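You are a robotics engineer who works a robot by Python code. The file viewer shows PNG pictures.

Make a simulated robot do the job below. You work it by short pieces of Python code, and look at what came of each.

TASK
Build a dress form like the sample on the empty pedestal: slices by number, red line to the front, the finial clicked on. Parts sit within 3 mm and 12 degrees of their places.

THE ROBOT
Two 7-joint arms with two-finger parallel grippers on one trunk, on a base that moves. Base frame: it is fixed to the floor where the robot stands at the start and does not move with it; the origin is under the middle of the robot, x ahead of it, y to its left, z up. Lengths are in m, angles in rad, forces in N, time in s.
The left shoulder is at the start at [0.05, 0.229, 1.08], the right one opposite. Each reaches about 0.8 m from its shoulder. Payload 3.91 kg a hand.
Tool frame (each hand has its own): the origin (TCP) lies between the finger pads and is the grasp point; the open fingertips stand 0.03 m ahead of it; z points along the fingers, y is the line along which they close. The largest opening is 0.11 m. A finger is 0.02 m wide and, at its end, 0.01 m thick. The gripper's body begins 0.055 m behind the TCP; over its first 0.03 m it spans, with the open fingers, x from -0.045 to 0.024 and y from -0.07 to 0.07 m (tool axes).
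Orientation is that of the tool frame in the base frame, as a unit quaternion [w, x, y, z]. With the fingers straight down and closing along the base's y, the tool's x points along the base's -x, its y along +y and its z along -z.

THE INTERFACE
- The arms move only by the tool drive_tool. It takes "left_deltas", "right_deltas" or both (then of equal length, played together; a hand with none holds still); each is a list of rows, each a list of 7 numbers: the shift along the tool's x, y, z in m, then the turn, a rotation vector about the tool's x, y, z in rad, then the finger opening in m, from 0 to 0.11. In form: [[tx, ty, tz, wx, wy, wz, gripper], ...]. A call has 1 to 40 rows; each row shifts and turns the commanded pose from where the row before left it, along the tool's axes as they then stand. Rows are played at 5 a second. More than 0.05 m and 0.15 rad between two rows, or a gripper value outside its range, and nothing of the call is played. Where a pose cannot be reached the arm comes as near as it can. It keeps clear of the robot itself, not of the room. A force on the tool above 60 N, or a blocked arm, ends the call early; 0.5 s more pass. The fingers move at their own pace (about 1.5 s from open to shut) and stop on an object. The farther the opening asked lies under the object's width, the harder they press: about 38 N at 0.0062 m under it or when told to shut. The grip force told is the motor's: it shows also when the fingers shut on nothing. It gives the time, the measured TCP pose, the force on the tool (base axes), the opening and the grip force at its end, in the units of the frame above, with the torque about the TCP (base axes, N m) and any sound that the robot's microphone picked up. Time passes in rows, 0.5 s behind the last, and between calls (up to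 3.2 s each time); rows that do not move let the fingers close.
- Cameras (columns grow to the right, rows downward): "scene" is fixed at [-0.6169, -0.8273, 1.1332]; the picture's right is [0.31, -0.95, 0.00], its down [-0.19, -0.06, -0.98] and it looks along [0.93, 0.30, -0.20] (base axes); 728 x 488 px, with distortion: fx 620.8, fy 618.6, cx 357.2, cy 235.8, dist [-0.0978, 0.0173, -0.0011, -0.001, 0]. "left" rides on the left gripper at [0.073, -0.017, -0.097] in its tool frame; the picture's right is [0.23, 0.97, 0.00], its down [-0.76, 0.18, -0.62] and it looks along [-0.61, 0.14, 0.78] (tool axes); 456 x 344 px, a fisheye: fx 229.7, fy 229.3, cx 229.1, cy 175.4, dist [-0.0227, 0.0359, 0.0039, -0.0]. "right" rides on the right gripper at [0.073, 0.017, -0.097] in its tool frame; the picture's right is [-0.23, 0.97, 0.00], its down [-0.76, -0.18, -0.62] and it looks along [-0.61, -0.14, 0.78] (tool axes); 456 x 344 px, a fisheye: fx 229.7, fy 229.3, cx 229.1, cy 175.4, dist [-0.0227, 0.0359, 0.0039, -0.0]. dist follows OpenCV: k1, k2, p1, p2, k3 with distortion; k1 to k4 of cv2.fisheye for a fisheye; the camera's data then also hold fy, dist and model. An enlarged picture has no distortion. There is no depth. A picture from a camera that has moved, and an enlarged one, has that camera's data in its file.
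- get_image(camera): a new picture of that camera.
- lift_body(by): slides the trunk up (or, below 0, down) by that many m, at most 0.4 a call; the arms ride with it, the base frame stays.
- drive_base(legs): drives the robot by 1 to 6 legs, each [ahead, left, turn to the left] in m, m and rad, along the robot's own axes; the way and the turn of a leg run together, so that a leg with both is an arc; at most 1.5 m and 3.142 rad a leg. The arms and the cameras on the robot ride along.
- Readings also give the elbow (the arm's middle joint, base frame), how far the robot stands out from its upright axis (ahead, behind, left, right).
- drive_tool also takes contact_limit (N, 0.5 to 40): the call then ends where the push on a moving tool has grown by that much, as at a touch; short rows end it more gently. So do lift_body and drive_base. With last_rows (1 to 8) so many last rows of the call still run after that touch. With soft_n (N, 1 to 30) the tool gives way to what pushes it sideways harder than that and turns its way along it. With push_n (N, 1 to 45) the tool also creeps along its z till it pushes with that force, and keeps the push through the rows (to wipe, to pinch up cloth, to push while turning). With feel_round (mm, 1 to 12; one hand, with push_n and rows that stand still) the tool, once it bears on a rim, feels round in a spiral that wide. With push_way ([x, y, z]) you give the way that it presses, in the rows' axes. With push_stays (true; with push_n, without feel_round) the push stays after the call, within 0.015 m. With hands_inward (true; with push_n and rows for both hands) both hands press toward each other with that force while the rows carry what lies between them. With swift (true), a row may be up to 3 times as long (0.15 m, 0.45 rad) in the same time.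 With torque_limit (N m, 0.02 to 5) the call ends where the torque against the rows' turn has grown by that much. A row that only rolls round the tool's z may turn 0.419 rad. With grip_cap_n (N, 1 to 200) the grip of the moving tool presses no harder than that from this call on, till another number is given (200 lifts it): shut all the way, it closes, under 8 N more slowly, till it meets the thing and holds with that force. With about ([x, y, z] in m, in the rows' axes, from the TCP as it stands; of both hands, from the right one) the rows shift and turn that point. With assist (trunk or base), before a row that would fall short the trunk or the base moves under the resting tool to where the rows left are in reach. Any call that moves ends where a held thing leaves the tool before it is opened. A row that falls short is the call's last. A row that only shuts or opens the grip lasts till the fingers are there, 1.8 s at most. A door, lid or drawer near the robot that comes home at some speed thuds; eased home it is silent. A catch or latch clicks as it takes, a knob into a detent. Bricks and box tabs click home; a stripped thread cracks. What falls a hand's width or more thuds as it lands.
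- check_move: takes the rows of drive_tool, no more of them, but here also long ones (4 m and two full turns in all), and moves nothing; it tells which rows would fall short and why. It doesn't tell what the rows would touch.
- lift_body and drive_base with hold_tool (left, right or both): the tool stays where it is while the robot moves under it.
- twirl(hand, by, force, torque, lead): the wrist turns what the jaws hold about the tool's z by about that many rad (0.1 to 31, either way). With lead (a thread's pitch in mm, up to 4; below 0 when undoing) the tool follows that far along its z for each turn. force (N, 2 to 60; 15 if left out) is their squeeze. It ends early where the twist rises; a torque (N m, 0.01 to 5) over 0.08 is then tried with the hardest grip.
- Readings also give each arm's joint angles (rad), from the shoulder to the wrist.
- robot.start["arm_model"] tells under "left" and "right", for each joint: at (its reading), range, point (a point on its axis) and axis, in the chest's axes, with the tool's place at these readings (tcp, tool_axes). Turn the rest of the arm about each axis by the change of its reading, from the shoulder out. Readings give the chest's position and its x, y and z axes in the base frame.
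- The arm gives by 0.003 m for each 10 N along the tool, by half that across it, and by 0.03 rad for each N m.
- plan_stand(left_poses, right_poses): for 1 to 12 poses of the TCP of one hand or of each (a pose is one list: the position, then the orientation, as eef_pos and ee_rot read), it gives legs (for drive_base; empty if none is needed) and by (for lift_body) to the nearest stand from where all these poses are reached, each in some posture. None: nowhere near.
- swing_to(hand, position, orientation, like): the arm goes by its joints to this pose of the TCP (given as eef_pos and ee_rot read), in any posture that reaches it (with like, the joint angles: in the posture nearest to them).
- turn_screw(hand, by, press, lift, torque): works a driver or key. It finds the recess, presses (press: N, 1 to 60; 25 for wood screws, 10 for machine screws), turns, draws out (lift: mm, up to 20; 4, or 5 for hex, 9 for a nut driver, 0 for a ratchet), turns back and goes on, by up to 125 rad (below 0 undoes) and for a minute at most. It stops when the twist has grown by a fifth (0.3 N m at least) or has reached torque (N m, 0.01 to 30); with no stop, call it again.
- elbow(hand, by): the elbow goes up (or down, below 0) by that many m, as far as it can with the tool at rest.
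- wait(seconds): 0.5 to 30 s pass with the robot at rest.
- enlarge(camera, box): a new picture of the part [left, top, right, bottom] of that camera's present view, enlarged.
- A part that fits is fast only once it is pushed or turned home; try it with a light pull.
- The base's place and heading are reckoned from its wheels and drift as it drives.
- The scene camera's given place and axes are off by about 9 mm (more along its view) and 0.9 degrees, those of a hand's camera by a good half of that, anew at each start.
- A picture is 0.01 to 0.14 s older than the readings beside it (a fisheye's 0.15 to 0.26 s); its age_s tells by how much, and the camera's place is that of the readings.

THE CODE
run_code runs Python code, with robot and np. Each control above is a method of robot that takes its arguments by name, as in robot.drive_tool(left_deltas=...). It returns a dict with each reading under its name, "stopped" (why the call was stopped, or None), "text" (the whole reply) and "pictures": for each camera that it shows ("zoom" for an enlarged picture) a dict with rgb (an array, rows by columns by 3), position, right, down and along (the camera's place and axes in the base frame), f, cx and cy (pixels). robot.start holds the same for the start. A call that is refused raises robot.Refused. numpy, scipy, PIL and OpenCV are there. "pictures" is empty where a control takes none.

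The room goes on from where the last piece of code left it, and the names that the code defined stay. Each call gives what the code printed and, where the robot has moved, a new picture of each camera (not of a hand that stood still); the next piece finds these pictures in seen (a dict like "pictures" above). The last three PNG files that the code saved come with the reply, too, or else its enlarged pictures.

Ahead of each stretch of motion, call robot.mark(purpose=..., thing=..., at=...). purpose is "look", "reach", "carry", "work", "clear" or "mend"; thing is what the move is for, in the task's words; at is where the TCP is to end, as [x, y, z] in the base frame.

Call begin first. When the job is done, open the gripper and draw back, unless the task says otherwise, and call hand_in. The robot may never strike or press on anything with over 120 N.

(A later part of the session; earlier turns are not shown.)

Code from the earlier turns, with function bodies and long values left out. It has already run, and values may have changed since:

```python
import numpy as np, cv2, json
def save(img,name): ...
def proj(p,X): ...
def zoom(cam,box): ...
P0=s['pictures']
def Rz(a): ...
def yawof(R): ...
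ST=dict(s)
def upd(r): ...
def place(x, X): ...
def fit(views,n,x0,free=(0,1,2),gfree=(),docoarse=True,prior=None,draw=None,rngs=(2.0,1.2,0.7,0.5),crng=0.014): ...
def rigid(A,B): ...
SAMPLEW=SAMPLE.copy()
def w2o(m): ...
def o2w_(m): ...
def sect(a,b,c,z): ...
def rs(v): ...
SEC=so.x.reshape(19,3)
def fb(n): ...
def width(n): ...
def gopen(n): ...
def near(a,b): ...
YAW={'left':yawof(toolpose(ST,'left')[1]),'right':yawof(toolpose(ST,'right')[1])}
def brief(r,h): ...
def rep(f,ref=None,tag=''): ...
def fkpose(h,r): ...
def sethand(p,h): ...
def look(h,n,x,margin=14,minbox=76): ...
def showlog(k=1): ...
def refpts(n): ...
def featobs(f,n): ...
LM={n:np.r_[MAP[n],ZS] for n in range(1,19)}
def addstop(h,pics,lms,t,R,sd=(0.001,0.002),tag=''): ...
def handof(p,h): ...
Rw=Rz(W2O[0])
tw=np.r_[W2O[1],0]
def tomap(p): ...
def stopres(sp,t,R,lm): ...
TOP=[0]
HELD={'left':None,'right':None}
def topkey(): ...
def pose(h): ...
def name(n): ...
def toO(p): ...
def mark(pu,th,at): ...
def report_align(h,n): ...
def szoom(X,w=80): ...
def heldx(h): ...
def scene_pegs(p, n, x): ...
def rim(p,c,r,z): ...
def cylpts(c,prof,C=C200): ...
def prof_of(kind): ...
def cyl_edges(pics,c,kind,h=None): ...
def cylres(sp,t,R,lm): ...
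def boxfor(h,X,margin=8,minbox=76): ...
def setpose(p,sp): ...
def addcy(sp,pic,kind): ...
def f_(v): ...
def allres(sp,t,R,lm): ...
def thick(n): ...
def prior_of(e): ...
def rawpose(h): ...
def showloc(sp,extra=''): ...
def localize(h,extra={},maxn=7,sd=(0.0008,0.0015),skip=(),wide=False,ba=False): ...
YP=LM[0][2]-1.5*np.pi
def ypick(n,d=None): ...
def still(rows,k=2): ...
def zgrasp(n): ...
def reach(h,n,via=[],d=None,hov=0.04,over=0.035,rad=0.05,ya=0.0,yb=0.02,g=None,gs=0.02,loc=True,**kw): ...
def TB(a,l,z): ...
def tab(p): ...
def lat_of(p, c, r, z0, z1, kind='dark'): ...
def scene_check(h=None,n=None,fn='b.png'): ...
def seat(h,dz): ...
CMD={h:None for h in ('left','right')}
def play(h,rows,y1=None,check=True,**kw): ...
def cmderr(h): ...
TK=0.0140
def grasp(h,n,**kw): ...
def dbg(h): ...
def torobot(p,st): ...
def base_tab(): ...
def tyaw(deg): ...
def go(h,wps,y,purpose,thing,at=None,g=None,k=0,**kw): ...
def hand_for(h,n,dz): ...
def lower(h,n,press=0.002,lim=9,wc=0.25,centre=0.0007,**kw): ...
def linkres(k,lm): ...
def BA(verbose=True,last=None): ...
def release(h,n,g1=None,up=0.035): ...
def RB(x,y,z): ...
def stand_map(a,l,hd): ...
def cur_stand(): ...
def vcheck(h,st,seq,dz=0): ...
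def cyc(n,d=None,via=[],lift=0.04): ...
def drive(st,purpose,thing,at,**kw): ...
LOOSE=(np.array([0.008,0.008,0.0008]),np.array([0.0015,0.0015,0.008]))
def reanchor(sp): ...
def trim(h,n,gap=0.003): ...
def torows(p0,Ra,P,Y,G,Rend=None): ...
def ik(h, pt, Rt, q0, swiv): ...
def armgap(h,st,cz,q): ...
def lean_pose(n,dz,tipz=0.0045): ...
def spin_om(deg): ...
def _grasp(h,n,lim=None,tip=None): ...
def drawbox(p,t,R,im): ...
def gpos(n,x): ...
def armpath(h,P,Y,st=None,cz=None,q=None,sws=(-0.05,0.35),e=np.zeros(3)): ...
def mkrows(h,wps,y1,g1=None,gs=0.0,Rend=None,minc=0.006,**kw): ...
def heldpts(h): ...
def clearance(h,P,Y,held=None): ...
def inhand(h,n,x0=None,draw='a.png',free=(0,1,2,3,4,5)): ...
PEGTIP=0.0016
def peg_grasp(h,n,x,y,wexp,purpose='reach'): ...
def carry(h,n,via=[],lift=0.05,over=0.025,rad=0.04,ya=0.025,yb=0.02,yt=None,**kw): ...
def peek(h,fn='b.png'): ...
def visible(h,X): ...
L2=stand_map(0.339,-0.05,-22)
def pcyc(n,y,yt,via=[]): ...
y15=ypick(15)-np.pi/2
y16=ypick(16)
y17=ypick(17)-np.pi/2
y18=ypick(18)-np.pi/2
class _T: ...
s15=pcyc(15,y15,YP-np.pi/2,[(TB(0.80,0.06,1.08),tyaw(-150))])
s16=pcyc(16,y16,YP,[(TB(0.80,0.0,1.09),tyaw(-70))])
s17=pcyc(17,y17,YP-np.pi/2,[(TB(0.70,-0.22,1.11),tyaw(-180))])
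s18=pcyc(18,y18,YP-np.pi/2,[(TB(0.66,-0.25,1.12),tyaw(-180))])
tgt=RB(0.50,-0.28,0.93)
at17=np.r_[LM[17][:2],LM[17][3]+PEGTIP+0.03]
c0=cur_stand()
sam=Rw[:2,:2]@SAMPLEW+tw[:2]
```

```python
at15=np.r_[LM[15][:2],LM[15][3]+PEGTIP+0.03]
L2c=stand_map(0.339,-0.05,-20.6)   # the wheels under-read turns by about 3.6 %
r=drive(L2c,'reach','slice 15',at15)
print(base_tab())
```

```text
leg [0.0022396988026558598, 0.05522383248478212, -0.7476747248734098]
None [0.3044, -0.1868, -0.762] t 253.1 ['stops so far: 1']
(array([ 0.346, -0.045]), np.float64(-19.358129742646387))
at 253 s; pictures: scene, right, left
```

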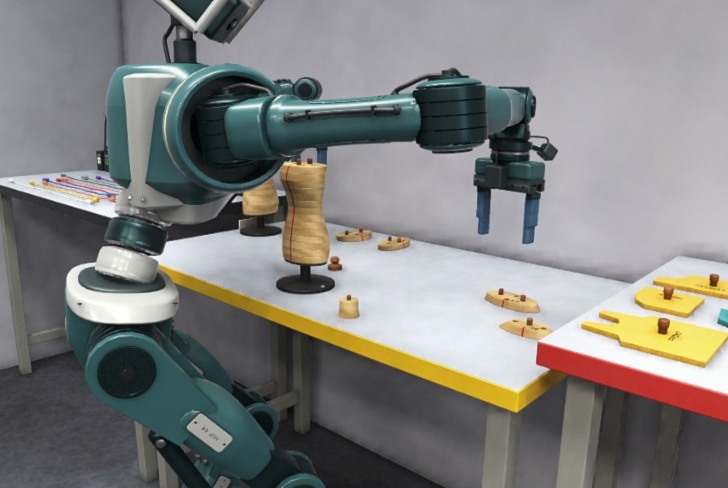

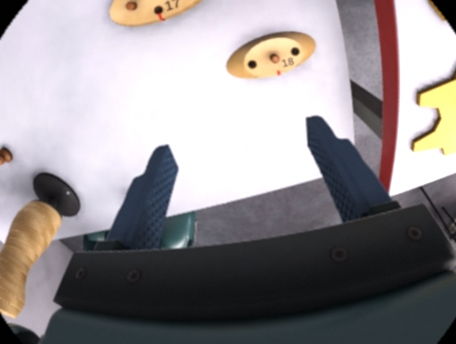

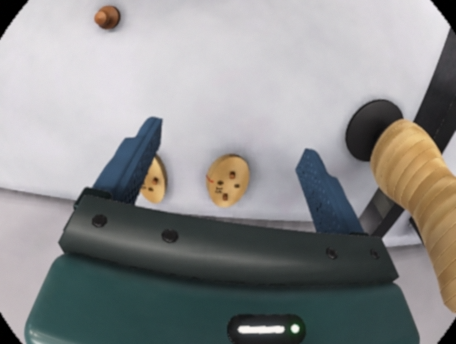

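```python
spin_om(-1.5); print(base_tab())
for h in ('left','right'): YAW[h]=near(yawof(pose(h)[1]),YAW[h]); print(h,tab(pose(h)[0]),np.degrees(YAW[h]-tyaw(0)))
def peg_reach(h,n,y,g,via=[],hov=0.04,over=0.035,rad=0.05,ya=0.0,yb=0.02,gs=0.02,**kw):
    at=np.r_[LM[n][:2],LM[n][3]+PEGTIP+0.03]
    r=go(h,list(via)+[at+[0,0,hov+over],at+[0,0,hov]],y,'reach',name(n),at=at,g=g,k=2,rad=rad,ya=ya,yb=yb,gs=gs,**kw)
    if r['stopped']: raise RuntimeError('stopped')
    return at+[0,0,hov]
hv=peg_reach('left',15,y15,0.082)
sp=localize('left',sd=LOOSE,wide=True,ba=True); reanchor(sp)
print('hover error',np.round((pose('left')[0]-hv)*1e3,1),np.degrees(near(yawof(pose('left')[1]),y15)-y15))
```

```text
(array([ 0.346, -0.045]), np.float64(-20.85812974264639))
left [0.845 0.164] -6.1710278561990295
right [ 0.704 -0.486] -185.92189502747067
  gaps: stack 196 sample 96 mm; arm [0.129 0.072]
rows 16
left stopped None | pos [ 1.0223 -0.2493  0.8262] yaw -120.25 tilt [-0.0057  0.0059] F [-0.7, -0.1, -0.2] T [-0.01, 0.02, 0.05] grip 0.0824 0.1
   q [1.477, 0.852, -1.648, 0.913, 1.607, -1.415, -1.274] elbow [0.8049, -0.0468, 1.0611] chest z 1.0833 t 256.7
   >> left joints allow a turn about the tool's z of: [1.571, -4.189]
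   >> stops so far: 1
  BA rms 0.31 slice top z 0.7535 plate z 0.7997
  loc l256.7 [ 1.0179 -0.2755  0.8258] yaw -122.25 lm [15] 4 [('fin', 34)] rms 0.44 max 1.3 sd [0.06 0.15 0.32] | tcp [2.4 8.6 0.4] cam [0.2 6.3 0.6] fk [ 1.1  6.1 -0. ] rot [ 0.  -1.1  9.3]
  odometry off by [-1.2 -6.8 -0.2] -0.53 -> stand (array([ 0.345, -0.045]), np.float64(-21.507711512316494))
hover error [-2.4 -7.4  0.7] -0.6619240384338831
at 257 s; pictures: scene, left, 884_zoom.png, 885_zoom.png
```

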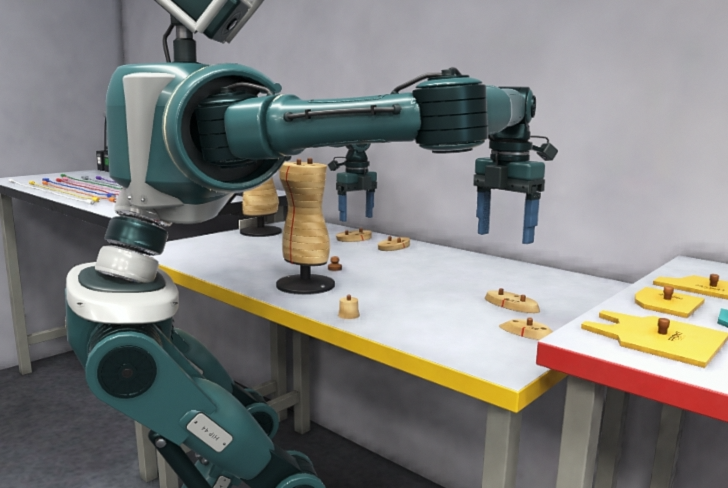

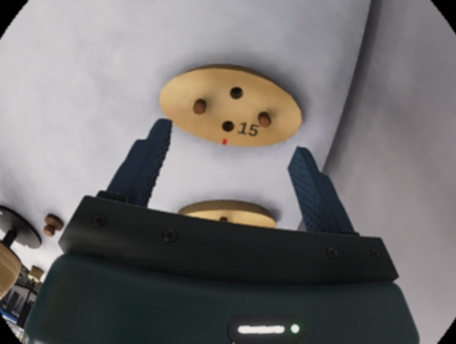

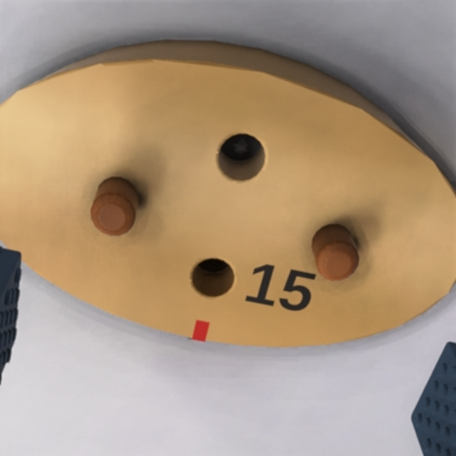

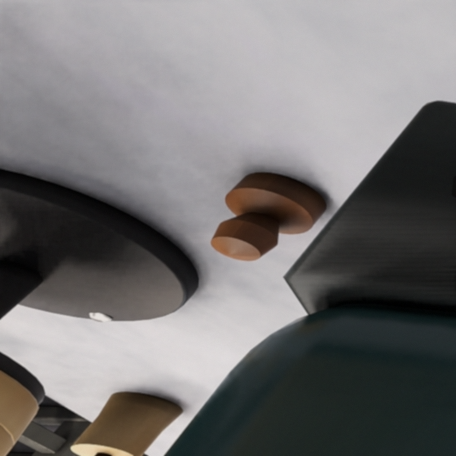

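```python
y15=near(LM[15][2],YAW['left']); print(np.degrees(y15),np.degrees(ypick(15)-np.pi/2))
peg_grasp('left',15,LM[15],y15,0.060)
```

```text
-121.6003436288195 -121.56563796216888
  gaps: stack 359 sample 133 mm; arm [0.126 0.073]
left stopped None | pos [ 1.025  -0.2426  0.7841] yaw -119.74 tilt [ 0.0047 -0.0042] F [0.2, -0.8, -0.5] T [-0.01, 0.01, 0.0] grip 0.0605 38.5
   q [1.426, 0.834, -1.703, 0.852, 1.66, -1.328, -1.314] elbow [0.8036, -0.0509, 1.0483] chest z 1.0805 t 259.5
   >> left joints allow a turn about the tool's z of: [1.571, -4.189]
   >> stops so far: 1
  in hand 15 [-0.9  -0.14 31.02] turn -0.03 tilt deg [ 0.25 -0.29] n 97 mad 0.043
  width 0.0605 expected 0.06
at 260 s; pictures: scene, left, a.png
```

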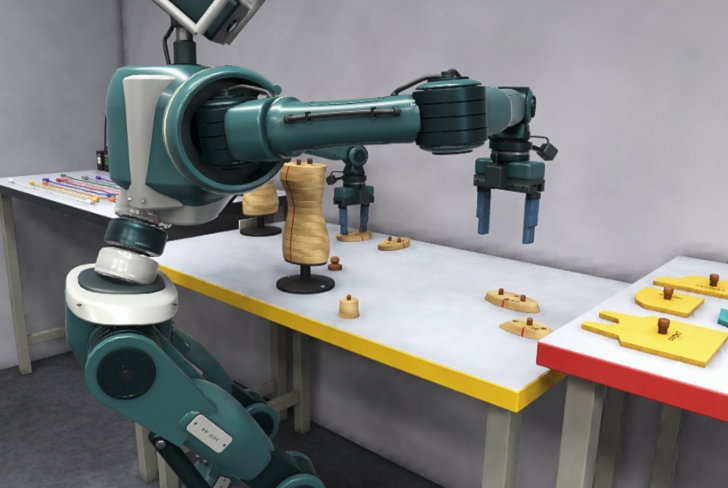

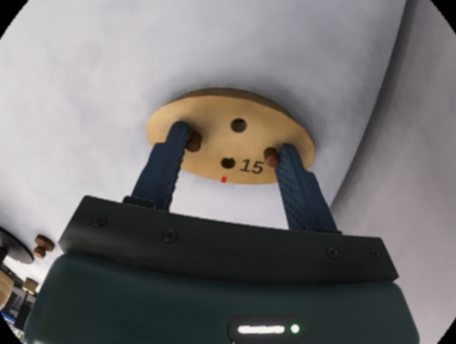

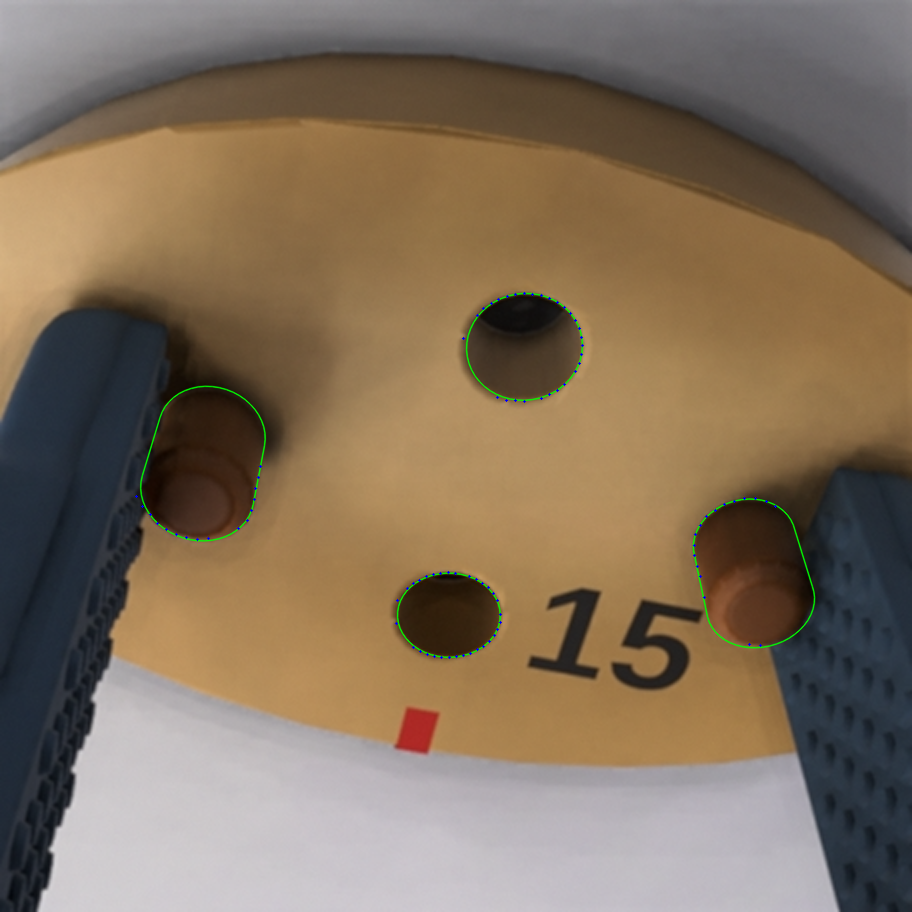

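```python
d,e=carry('left',15,via=[TB(0.78,0.035,1.085)],lift=0.05,yt=YP-np.pi/2,rad=0.05)
peek('left')
```

```text
gaps: stack 26 sample 134 mm; arm [0.123 0.07 ]
rows 19
left stopped None | pos [ 0.5577 -0.3165  1.0584] yaw -201.32 tilt [0.0034 0.0075] F [0.1, -0.1, -1.2] T [-0.01, 0.0, 0.01] grip 0.0605 38.2
   q [2.077, 0.578, -1.44, 2.19, 2.149, -1.648, -1.089] elbow [0.7703, -0.1066, 1.2159] chest z 1.0826 t 263.8
   >> left joints allow a turn about the tool's z of: [2.094, -4.712]
   >> stops so far: 1
  loc l263.8 [ 0.5522 -0.3265  1.058 ] yaw 156.49 lm [17, 18] 7 [('rim', 29)] rms 0.69 max 2.1 sd [0.39 0.34 0.49] | tcp [0.3 1.9 0.4] cam [-1.6  0.7  0.9] fk [-0.1  2.   0.3] rot [-0.6  2.6  2.5]
  in hand 15 [-0.91 -0.11 30.89] turn -0.16 tilt deg [ 0.25 -0.23] n 120 mad 0.048
  ALIGN front,side,height mm [ 0.33  2.71 17.9 ] rot deg [-0.04  0.33  0.33]
  px per mm 59.62146384849716
at 264 s; pictures: scene, left, a.png, b.png
```

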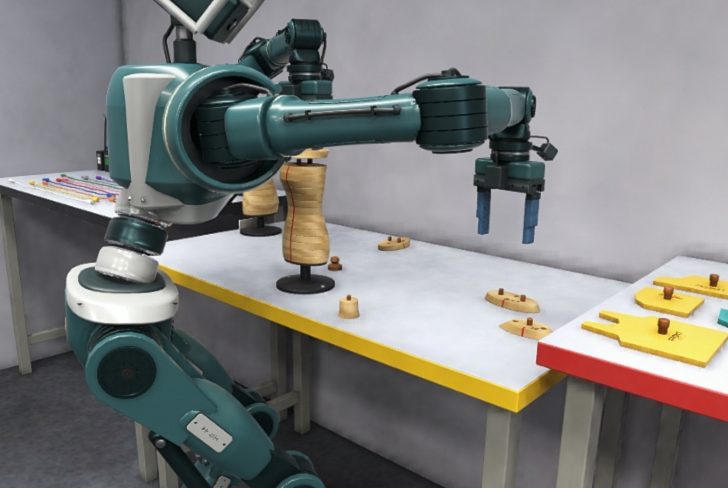

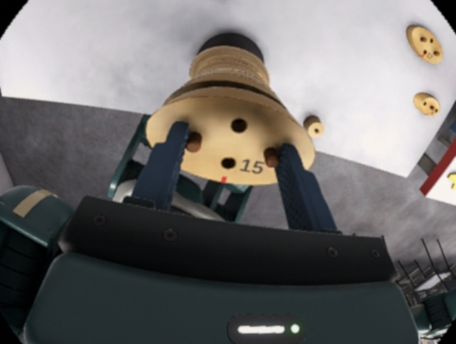

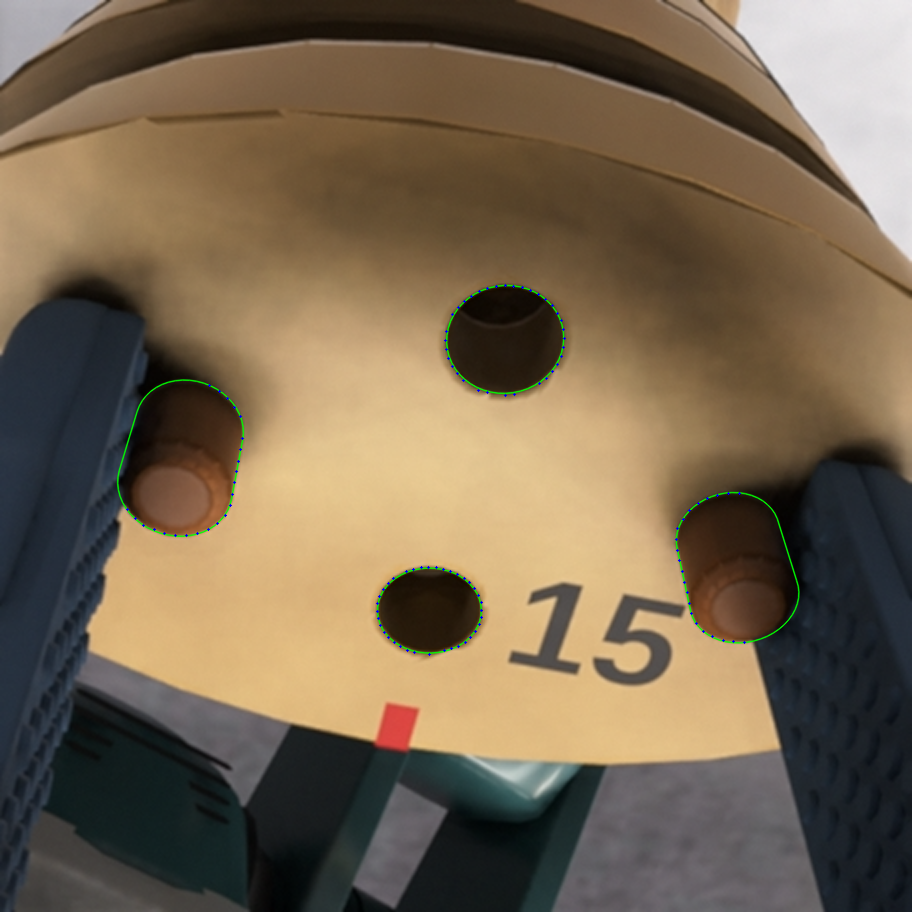

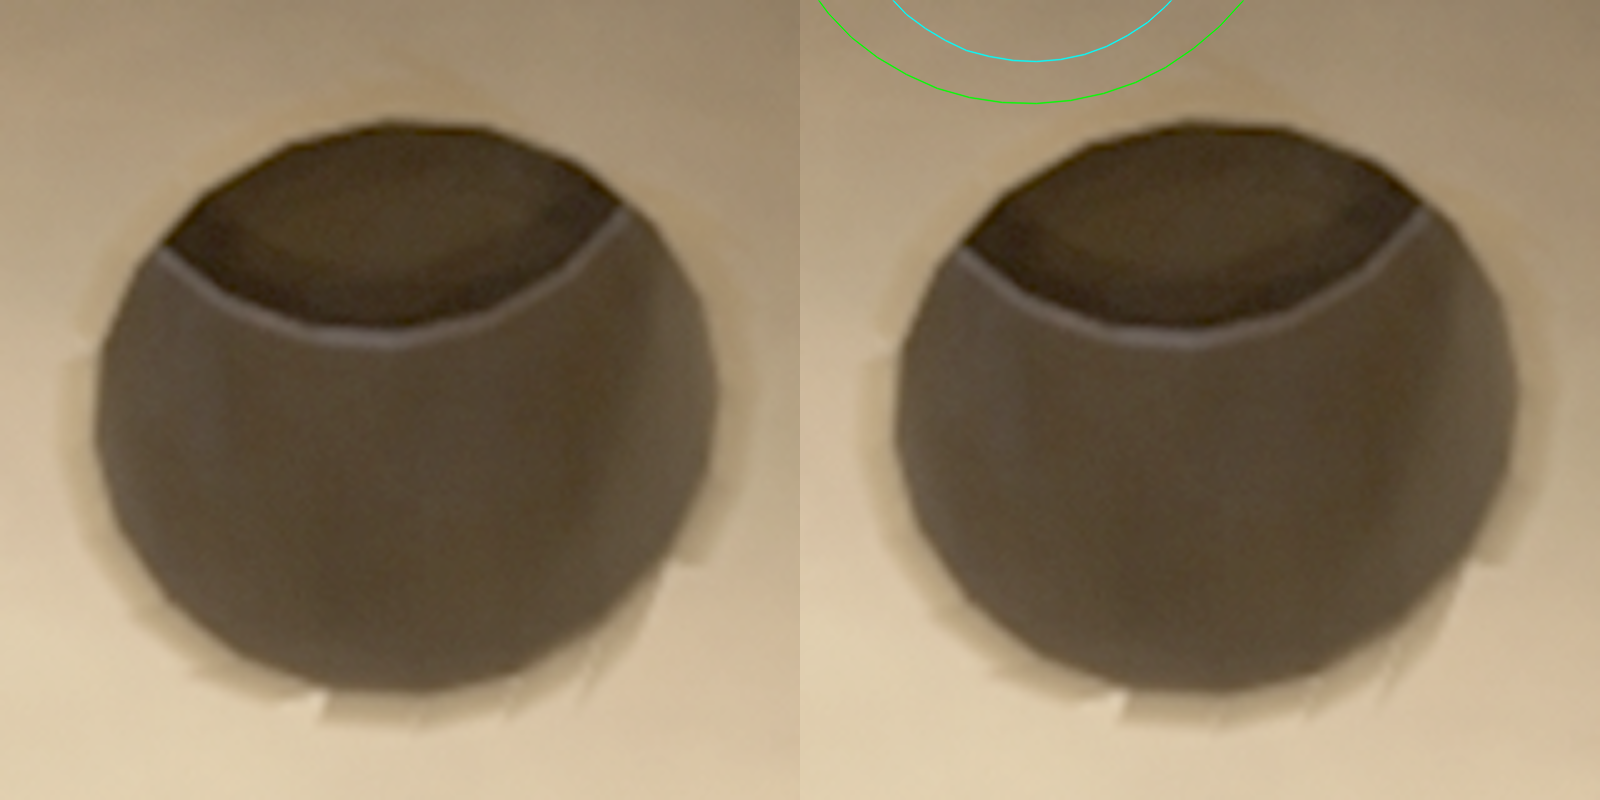

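```python
def edge_view(h,n,fn='a.png'):
    x=heldx(h); m=np.r_[LM[topkey()],0,0]
    Sb=place(x,sect(*SEC[n-1],-TK)); St=place(m,sect(*SEC[n-1],0))
    p=boxfor(h,np.vstack([Sb,St]),margin=2)
    return p,x,m,Sb,St
p,x,m,Sb,St=edge_view('left',15)
cam=sethand(P0['left'],'left')
# back arc only, in two sharp tiles
def arcs(S,m): 
    d=(S[:,:2]-m[:2])@Rz(m[2])[:2,:2]; return S[d[:,0]<-0.012]
uv=proj(cam,np.vstack([arcs(Sb,x),arcs(St,m)])); print(uv.min(0),uv.max(0))
lo=uv.min(0)-4; hi=uv.max(0)+4; wd=(hi[0]-lo[0])/2+6
tl=[sethand(zoom('left',[a,lo[1]-6,a+wd,lo[1]-6+wd*0.754]),'left') for a in (lo[0],hi[0]-wd)]
save(np.hstack([(255*(t['rgb']/255.)**0.6).astype(np.uint8) for t in tl]),'a.png')
ps=szoom(np.r_[LM[0][:2],1.005],80); save(ps['rgb'],'b.png')
```

```text
[169.30695813  79.01101904] [302.57284001 130.95079787]
at 264 s; pictures: a.png, b.png
```

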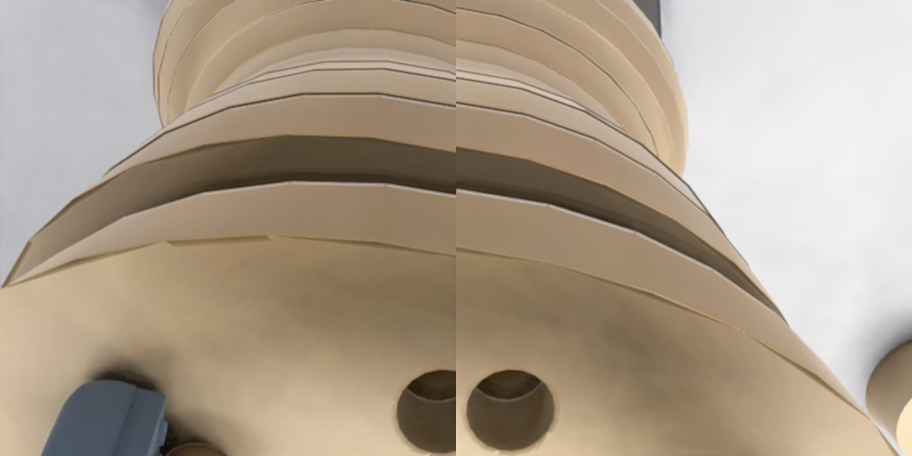

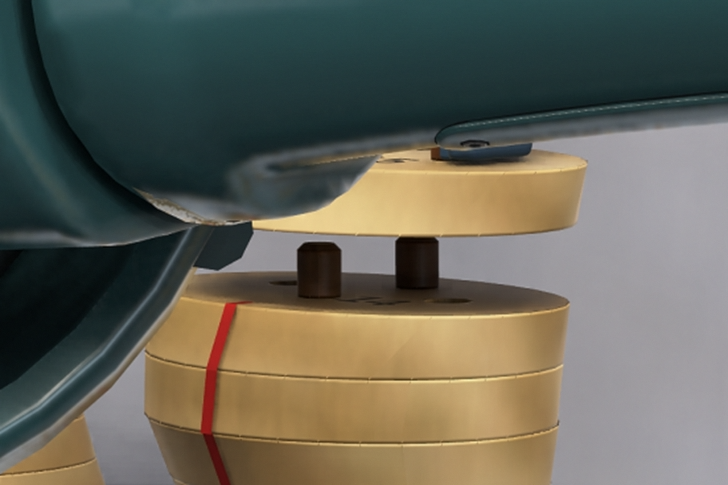

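```python
d,e=trim('left',15)
def outline_off(h,n,fn='a.png',side=-1):
    # the held slice's lower outline against the stack top's upper outline, on the camera's side
    x=heldx(h); m=np.r_[LM[topkey()],0,0]; cam=sethand(P0[h],h)
    Sb=place(x,sect(*SEC[n-1],-TK)); St=place(m,sect(*SEC[n-1],0))
    dv=cam['position'][:2]-m[:2]; dv/=np.linalg.norm(dv)
    sel=((St[:,:2]-m[:2])@dv>0.008)
    uv=proj(cam,np.vstack([Sb[sel],St[sel]])); lo=uv.min(0)-6; hi=uv.max(0)+6; c=(lo+hi)/2; w=max(hi[0]-lo[0],76); hh=max(hi[1]-lo[1],w*0.5)
    p=sethand(zoom(h,[c[0]-w/2,c[1]-hh/2,c[0]+w/2,c[1]+hh/2]),h)
    outs=[]
    for z in (x[3]-TK,m[3]):
        g=np.mgrid[-0.075:0.075:0.000125,-0.06:0.06:0.000125]; X=np.c_[g[1].ravel(),g[0].ravel()]@Rz(m[2])[:2,:2].T+m[:2]
        u=proj(p,np.c_[X,np.full(len(X),z)]).reshape(g[0].shape+(2,)).astype(np.float32)
        outs.append(cv2.remap(p['rgb'],u[...,0],u[...,1],cv2.INTER_CUBIC).transpose(1,0,2))
    return outs,p
outs,p=outline_off('left',15)
gm=lambda a:(255*(a/255.)**0.6).astype(np.uint8)
A_,B_=[np.ascontiguousarray(gm(o[120:440])) for o in outs]
for im in (A_,B_):
    for xx in range(0,1200,80): cv2.line(im,(xx,0),(xx,319),(0,120,255),1)
    for yy in range(0,320,80): cv2.line(im,(0,yy),(1199,yy),(0,120,255),1)
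save(np.vstack([A_,B_]),'a.png')
ps=szoom(np.r_[LM[0][:2],1.005],80); save(ps['rgb'],'b.png')
```

```text
left stopped None | pos [ 0.5589 -0.316   1.0559] yaw -202.01 tilt [0.0035 0.0075] F [-0.2, 0.5, -1.1] T [0.01, -0.01, -0.01] grip 0.0605 37.9
   q [2.07, 0.585, -1.44, 2.197, 2.142, -1.649, -1.1] elbow [0.7723, -0.1054, 1.2138] chest z 1.0826 t 264.9
   >> left joints allow a turn about the tool's z of: [2.094, -4.712]
   >> stops so far: 1
  loc l264.9 [ 0.5537 -0.3248  1.0557] yaw 156.0 lm [17, 18] 7 [('rim', 30)] rms 0.54 max 1.8 sd [0.39 0.32 0.46] | tcp [-0.1  0.7  0.2] cam [-1.6  0.2  0.4] fk [0.  1.4 0.4] rot [-0.1  2.4  0.5]
  in hand 15 [-0.94 -0.07 30.85] turn -0.19 tilt deg [ 0.27 -0.23] n 113 mad 0.045
  ALIGN front,side,height mm [-0.42  0.58 15.6 ] rot deg [ 0.01  0.34 -0.13]
at 265 s; pictures: scene, a.png, b.png
```

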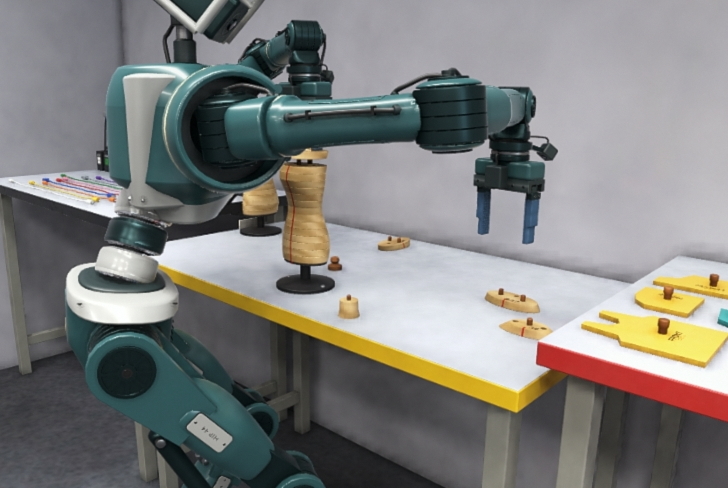

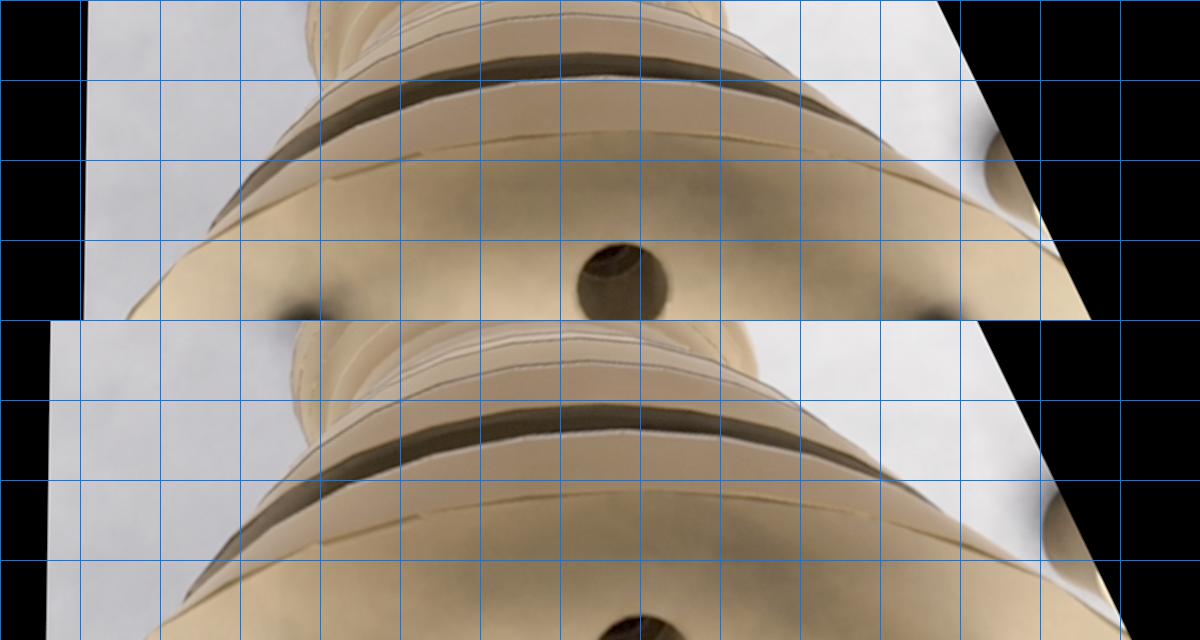

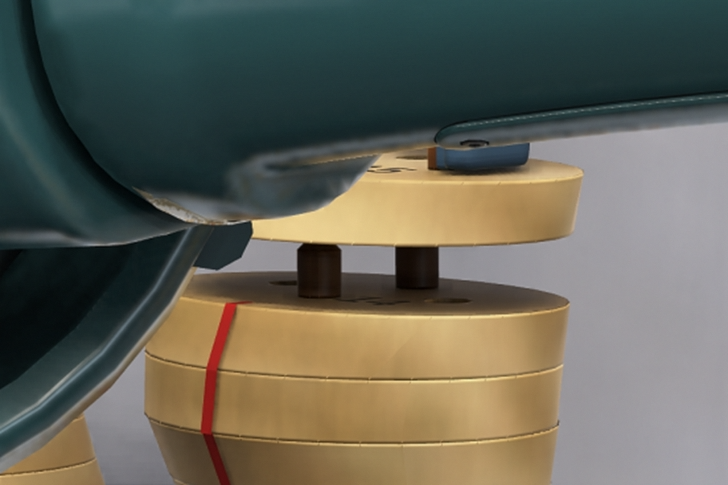

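```python
def seat_now(h,n,**kw):
    if CMD[h] is not None:
        c=CMD[h][0].copy(); c[2]=pose(h)[0][2]; CMD[h]=(c,CMD[h][1])
    mark('carry',name(n),hand_for(h,n,0)[0])
    return lower(h,n,**{**dict(press=0.002,lim=8.5,wc=0.35,centre=0.0005),**kw})
d,e=seat_now('left',15)
ps=szoom(np.r_[LM[0][:2],1.005],80); save(ps['rgb'],'b.png')
```

```text
left stopped None | pos [ 0.559  -0.3155  1.0391] yaw -202.01 tilt [0.0035 0.0075] F [1.4, 0.3, 5.5] T [0.08, -0.07, -0.01] grip 0.0605 38.1
   q [2.04, 0.586, -1.457, 2.229, 2.105, -1.625, -1.084] elbow [0.7742, -0.1099, 1.2083] chest z 1.0827 t 267.2
   >> left joints allow a turn about the tool's z of: [2.094, -4.712]
   >> stops so far: 1
  loc l267.2 [ 0.553  -0.3242  1.0405] yaw 156.03 lm [17, 18] 7 [('rim', 28)] rms 0.44 max 1.3 sd [0.35 0.31 0.47] | tcp [ 0.8  0.6 -1.4] cam [-1.  -1.   0.2] fk [-0.2  1.9  0.1] rot [ 0.6  1.9 -0.2]
  in hand 15 [-0.93 -0.08 30.82] turn -0.18 tilt deg [ 0.49 -0.23] n 115 mad 0.041
  ALIGN front,side,height mm [0.64 0.26 0.43] rot deg [-0.03  0.04 -0.11]
at 267 s; pictures: scene, left, a.png, b.png
```

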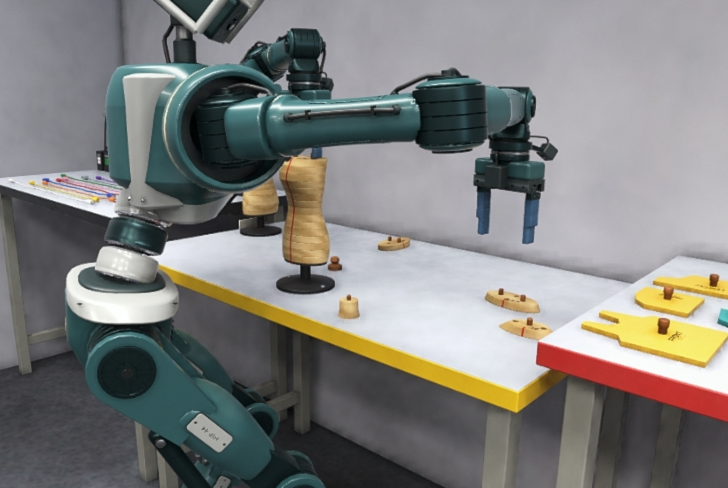

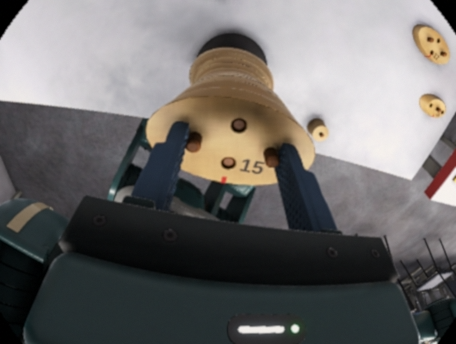

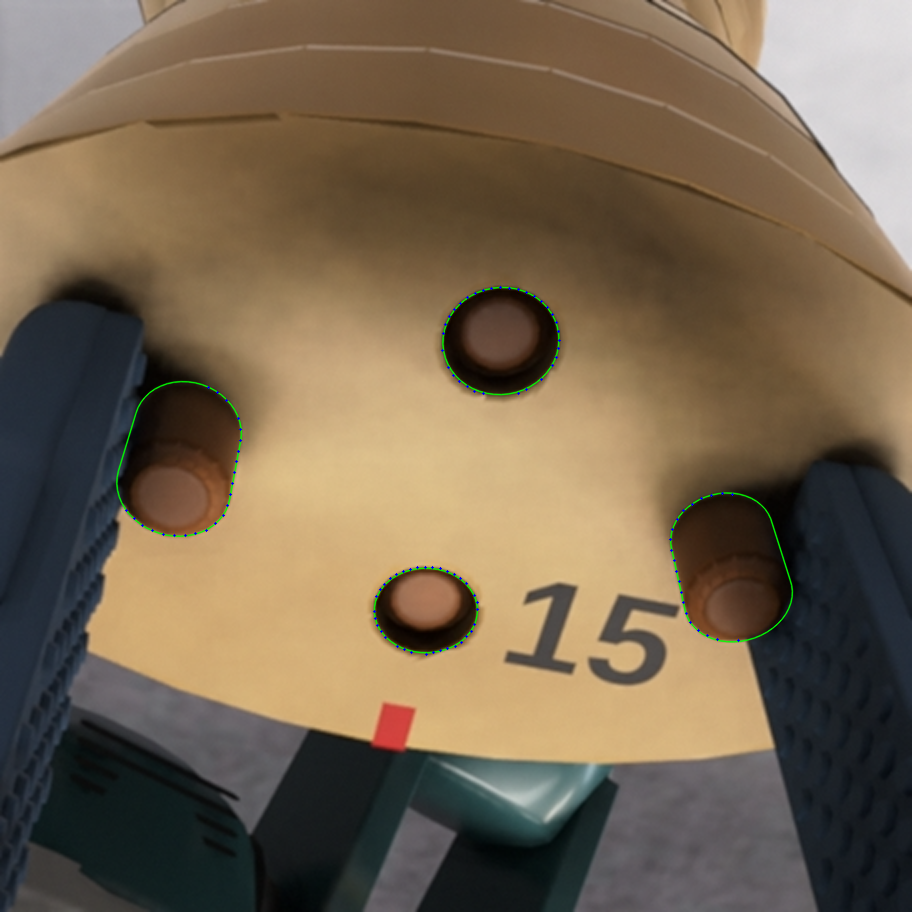

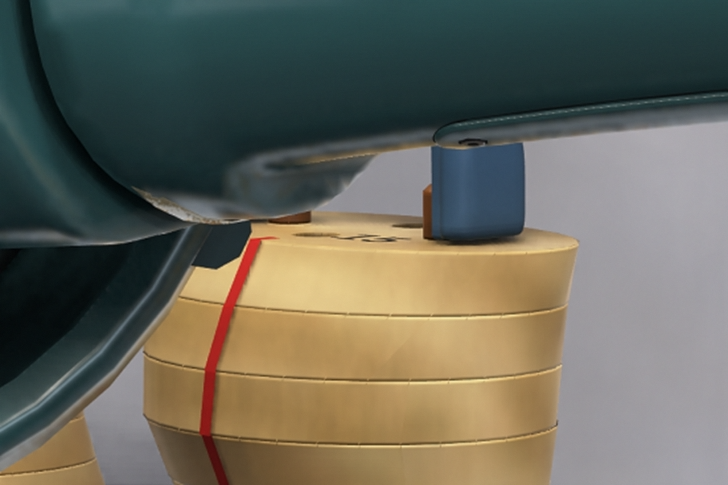

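```python
def release(h,n,g1=None,up=0.028,ease=0.0012):
    t,R=pose(h); w=ST[h+'_grip_width']; g=min(0.11,w+0.016) if g1 is None else g1; xh=heldx(h)
    mark('clear',name(n),t+[0,0,up]); u=R.T@np.array([0,0,1.])
    rows=[[float(b) for b in ease*u]+[0,0,0,float(g)],[0,0,0,0,0,0,float(g)]]+[[float(b) for b in a*(up-ease)*u]+[0,0,0,float(g)] for a in (0.15,0.37,0.35,0.13)]
    m=LM[topkey()]; r=play(h,still(rows)); HELD[h]=None; TOP[0]=n
    x=np.r_[xh[:2],near(xh[2],m[2]),m[3]+thick(n)]
    sp=localize(h,extra={100+n:x},ba=True); l=LM[100+n]
    f=fit([look(h,n,l)],n,l,free=(0,1,2,3,4,5) if n<19 else (0,1),docoarse=False,draw='a.png'); x=f['x']
    print('  PLACED',n,'front,side mm',np.round(Rz(-LM[0][2])[:2,:2]@(l[:2]-LM[0][:2])*1e3,2),'yaw',round(np.degrees(l[2]-LM[0][2]),2),'z over plate',round((l[3]-LM[0][3])*1e3,2),'free fit z',round((x[3]-LM[0][3])*1e3,2),'expected',round(n*TK*1e3,2),'tilt',np.round(np.degrees(x[4:]),2))
    return sp
sp=release('left',15,g1=0.074); reanchor(sp)
```

```text
left stopped None | pos [ 0.5593 -0.3148  1.0671] yaw -202.01 tilt [0.0035 0.0075] F [-0.1, -0.1, -0.5] T [0.0, 0.0, 0.01] grip 0.0747 0.0
   q [2.077, 0.579, -1.412, 2.175, 2.164, -1.677, -1.1] elbow [0.7744, -0.1069, 1.2159] chest z 1.0826 t 268.8
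   >> left joints allow a turn about the tool's z of: [2.094, -4.712]
   >> stops so far: 1
  BA rms 0.32 slice top z 0.7535 plate z 0.7997
  loc l268.8 [ 0.5526 -0.3236  1.0672] yaw 156.23 lm [18, 115] 7 [('rim', 12)] rms 0.67 max 1.8 sd [0.14 0.08 0.22] | tcp [ 1.5  0.7 -0.1] cam [-1.8 -0.9  1.4] fk [0.5 0.3 0.1] rot [ 0.1 -0.5 -2.8]
  PLACED 15 front,side mm [ 0.97 -1.07] yaw 0.32 z over plate 209.7 free fit z 209.83 expected 210.0 tilt [ 0.03 -0.46]
  odometry off by [-0.1 -0.1 -0.4] 0.16 -> stand (array([ 0.345, -0.046]), np.float64(-21.34886606584969))
at 269 s; pictures: scene, left, a.png
```

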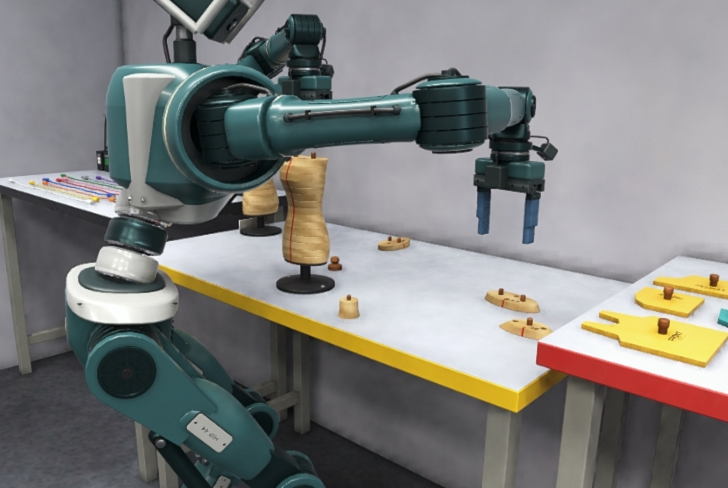

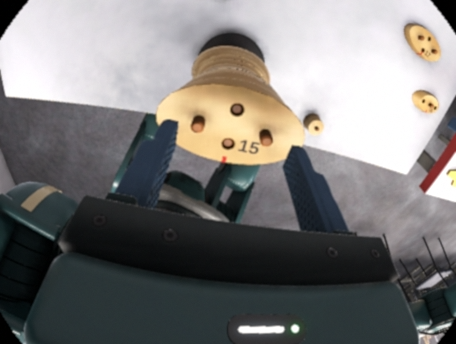

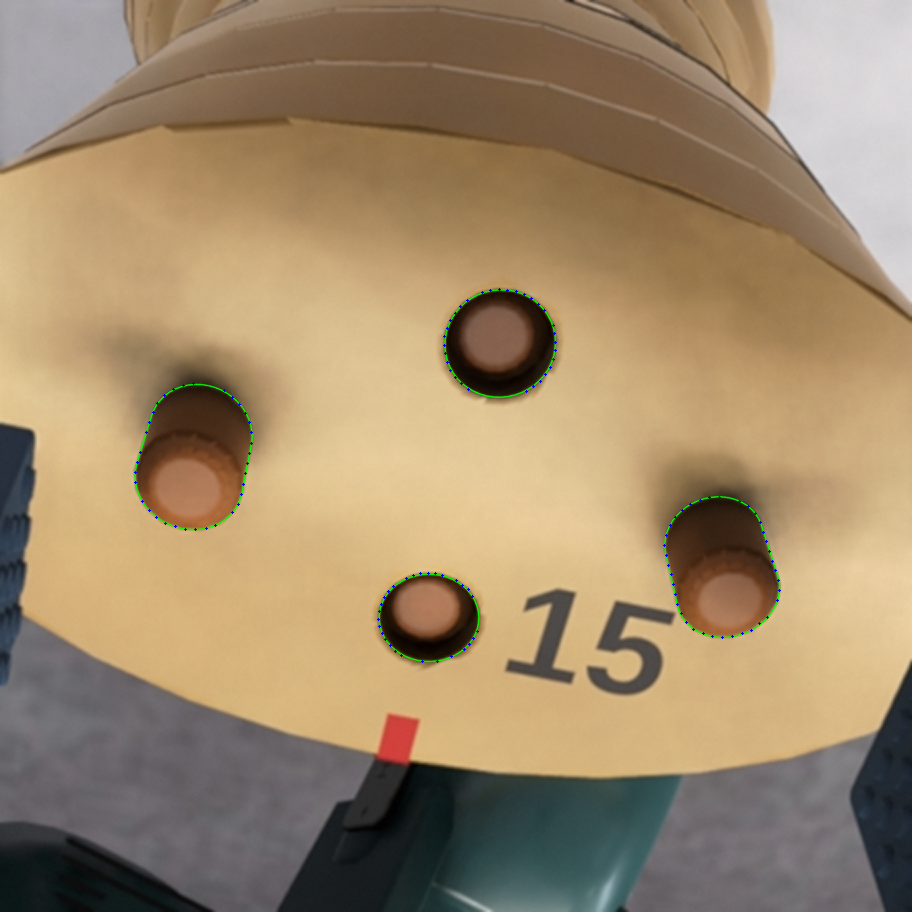

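```python
y16=ypick(16)
hv=peg_reach('left',16,y16,0.058,via=[TB(0.75,-0.035,1.07)],ya=0.02,gs=0.06)
sp=localize('left',ba=True)
print('hover error',np.round((pose('left')[0]-hv)*1e3,1),np.degrees(near(yawof(pose('left')[1]),y16)-y16))
```

```text
gaps: stack 18 sample 270 mm; arm [0.115 0.11 ]
rows 28
left stopped None | pos [ 0.9724 -0.3817  0.8235] yaw -17.25 tilt [0.0043 0.0014] F [1.1, -0.4, -0.7] T [0.0, 0.0, 0.0] grip 0.0579 0.1
   q [1.581, 0.522, -1.92, 0.764, 1.834, -1.342, 0.674] elbow [0.7898, -0.1463, 1.0768] chest z 1.079 t 275.0
   >> left joints allow a turn about the tool's z of: [3.665, -2.269]
   >> stops so far: 1
  BA rms 0.32 slice top z 0.7535 plate z 0.7997
  loc l275.0 [ 0.9629 -0.404   0.8223] yaw -19.1 lm [16] 4 [] rms 0.64 max 2.0 sd [0.18 0.11 0.35] | tcp [1.8 0.8 1.2] cam [2.7 2.5 0.3] fk [-0.8  1.6 -0.5] rot [ 0.2 -0.2  0.8]
hover error [-0.9 -1.6 -2.8] -0.053196860760066106
at 275 s; pictures: scene, left, 936_zoom.png
```

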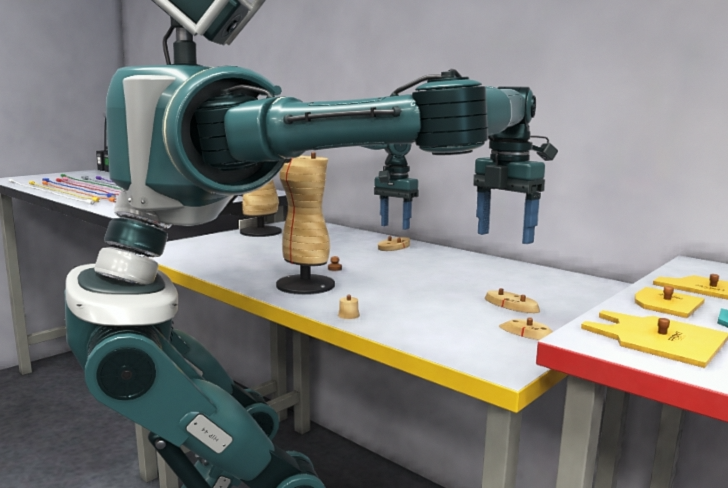

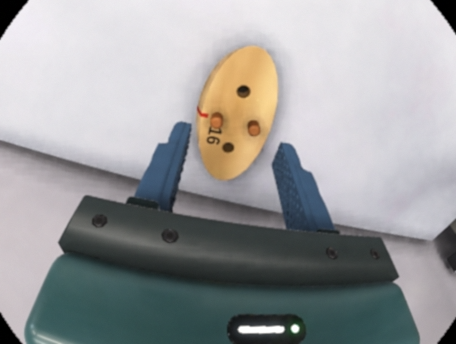

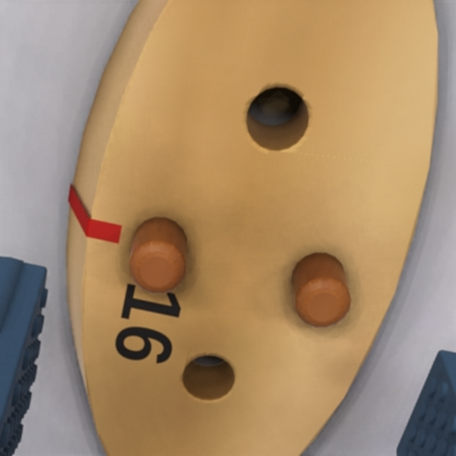

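```python
y16=near(LM[16][2]+np.pi/2,YAW['left']); print(np.degrees(y16))
peg_grasp('left',16,LM[16],y16,0.038)
```

```text
-19.0626544429862
  gaps: stack 271 sample 296 mm; arm [0.113 0.141]
left stopped None | pos [ 0.9736 -0.3783  0.7855] yaw -17.14 tilt [-0.0056  0.0029] F [0.6, 0.1, -0.5] T [0.01, -0.04, -0.01] grip 0.0384 38.0
   q [1.511, 0.485, -1.946, 0.698, 1.85, -1.278, 0.644] elbow [0.7891, -0.1574, 1.0566] chest z 1.0814 t 277.6
   >> left joints allow a turn about the tool's z of: [3.665, -2.443]
   >> stops so far: 1
  in hand 16 [ 0.23 -0.17 31.2 ] turn 89.85 tilt deg [0.06 0.38] n 103 mad 0.054
  width 0.0384 expected 0.038
at 278 s; pictures: scene, left, a.png
```

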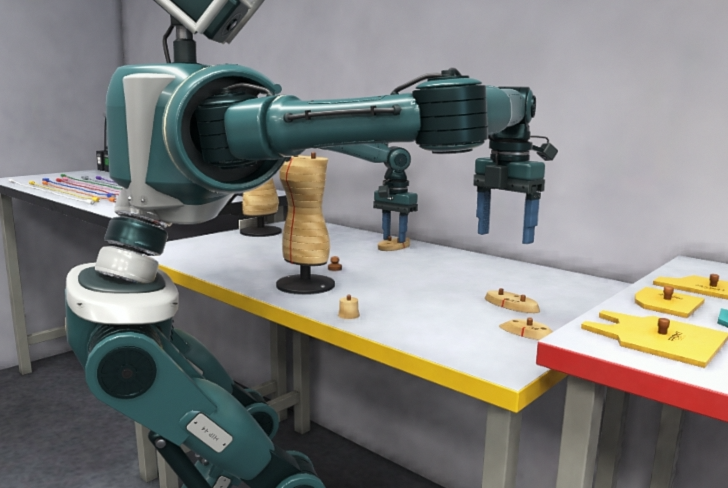

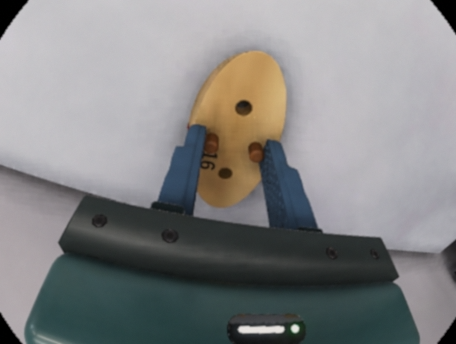

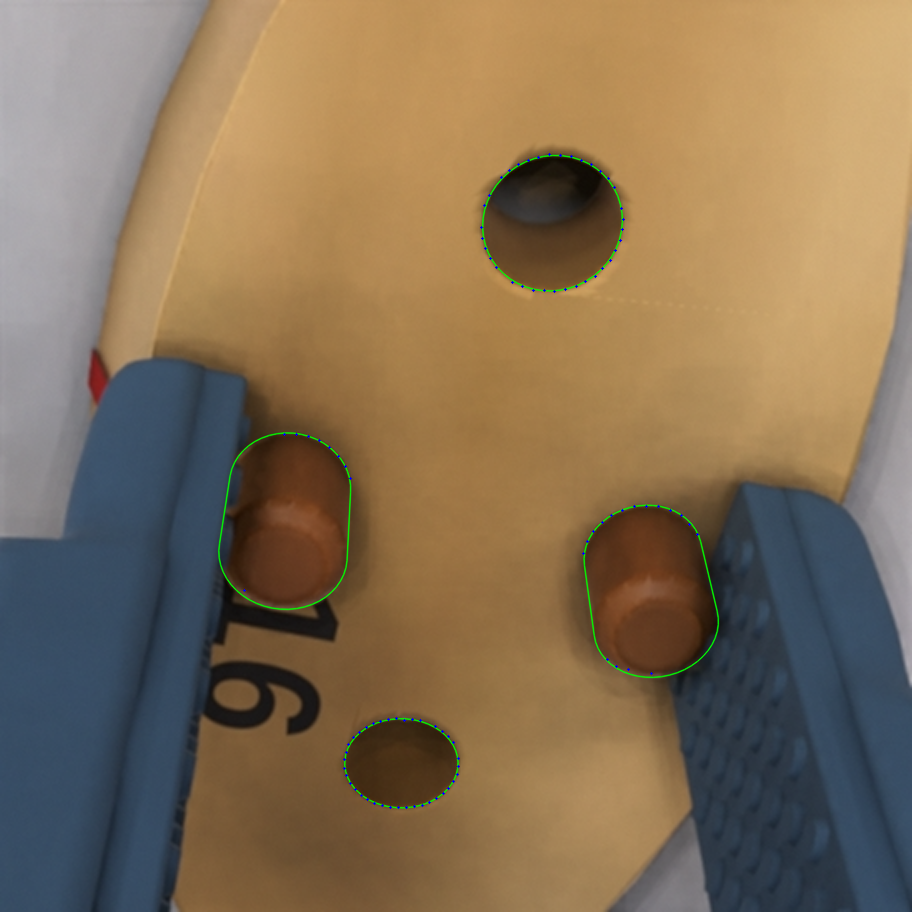

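```python
d,e=carry('left',16,via=[TB(0.79,-0.03,1.10)],lift=0.05,rad=0.05)
peek('left')
```

```text
gaps: stack 27 sample 289 mm; arm [0.114 0.112]
rows 18
left stopped None | pos [ 0.5582 -0.3149  1.0733] yaw -112.02 tilt [-0.0033 -0.0022] F [0.8, 0.5, -0.4] T [0.0, -0.01, 0.0] grip 0.0384 38.1
   q [2.201, 0.592, -1.522, 2.173, 2.224, -1.597, 0.41] elbow [0.7607, -0.0892, 1.2431] chest z 1.0839 t 281.8
   >> left joints allow a turn about the tool's z of: [3.665, -3.142]
   >> stops so far: 1
  loc l281.8 [ 0.5518 -0.3236  1.0728] yaw -114.05 lm [] 0 [('rim', 41), ('fin', 47)] rms 0.33 max 2.0 sd [0.43 0.43 0.31] | tcp [1.1 0.5 0.5] cam [-0.2 -1.1  1.7] fk [0.2 0.4 0.1] rot [ 0.  -0.3  3. ]
  in hand 16 [-3.00e-02 -1.60e-01  3.17e+01] turn 90.0 tilt deg [0.48 0.08] n 120 mad 0.044
  ALIGN front,side,height mm [ 0.12  1.17 17.72] rot deg [ 0.62  0.19 -0.48]
  px per mm 62.444502272309165
at 282 s; pictures: scene, left, a.png, b.png
```

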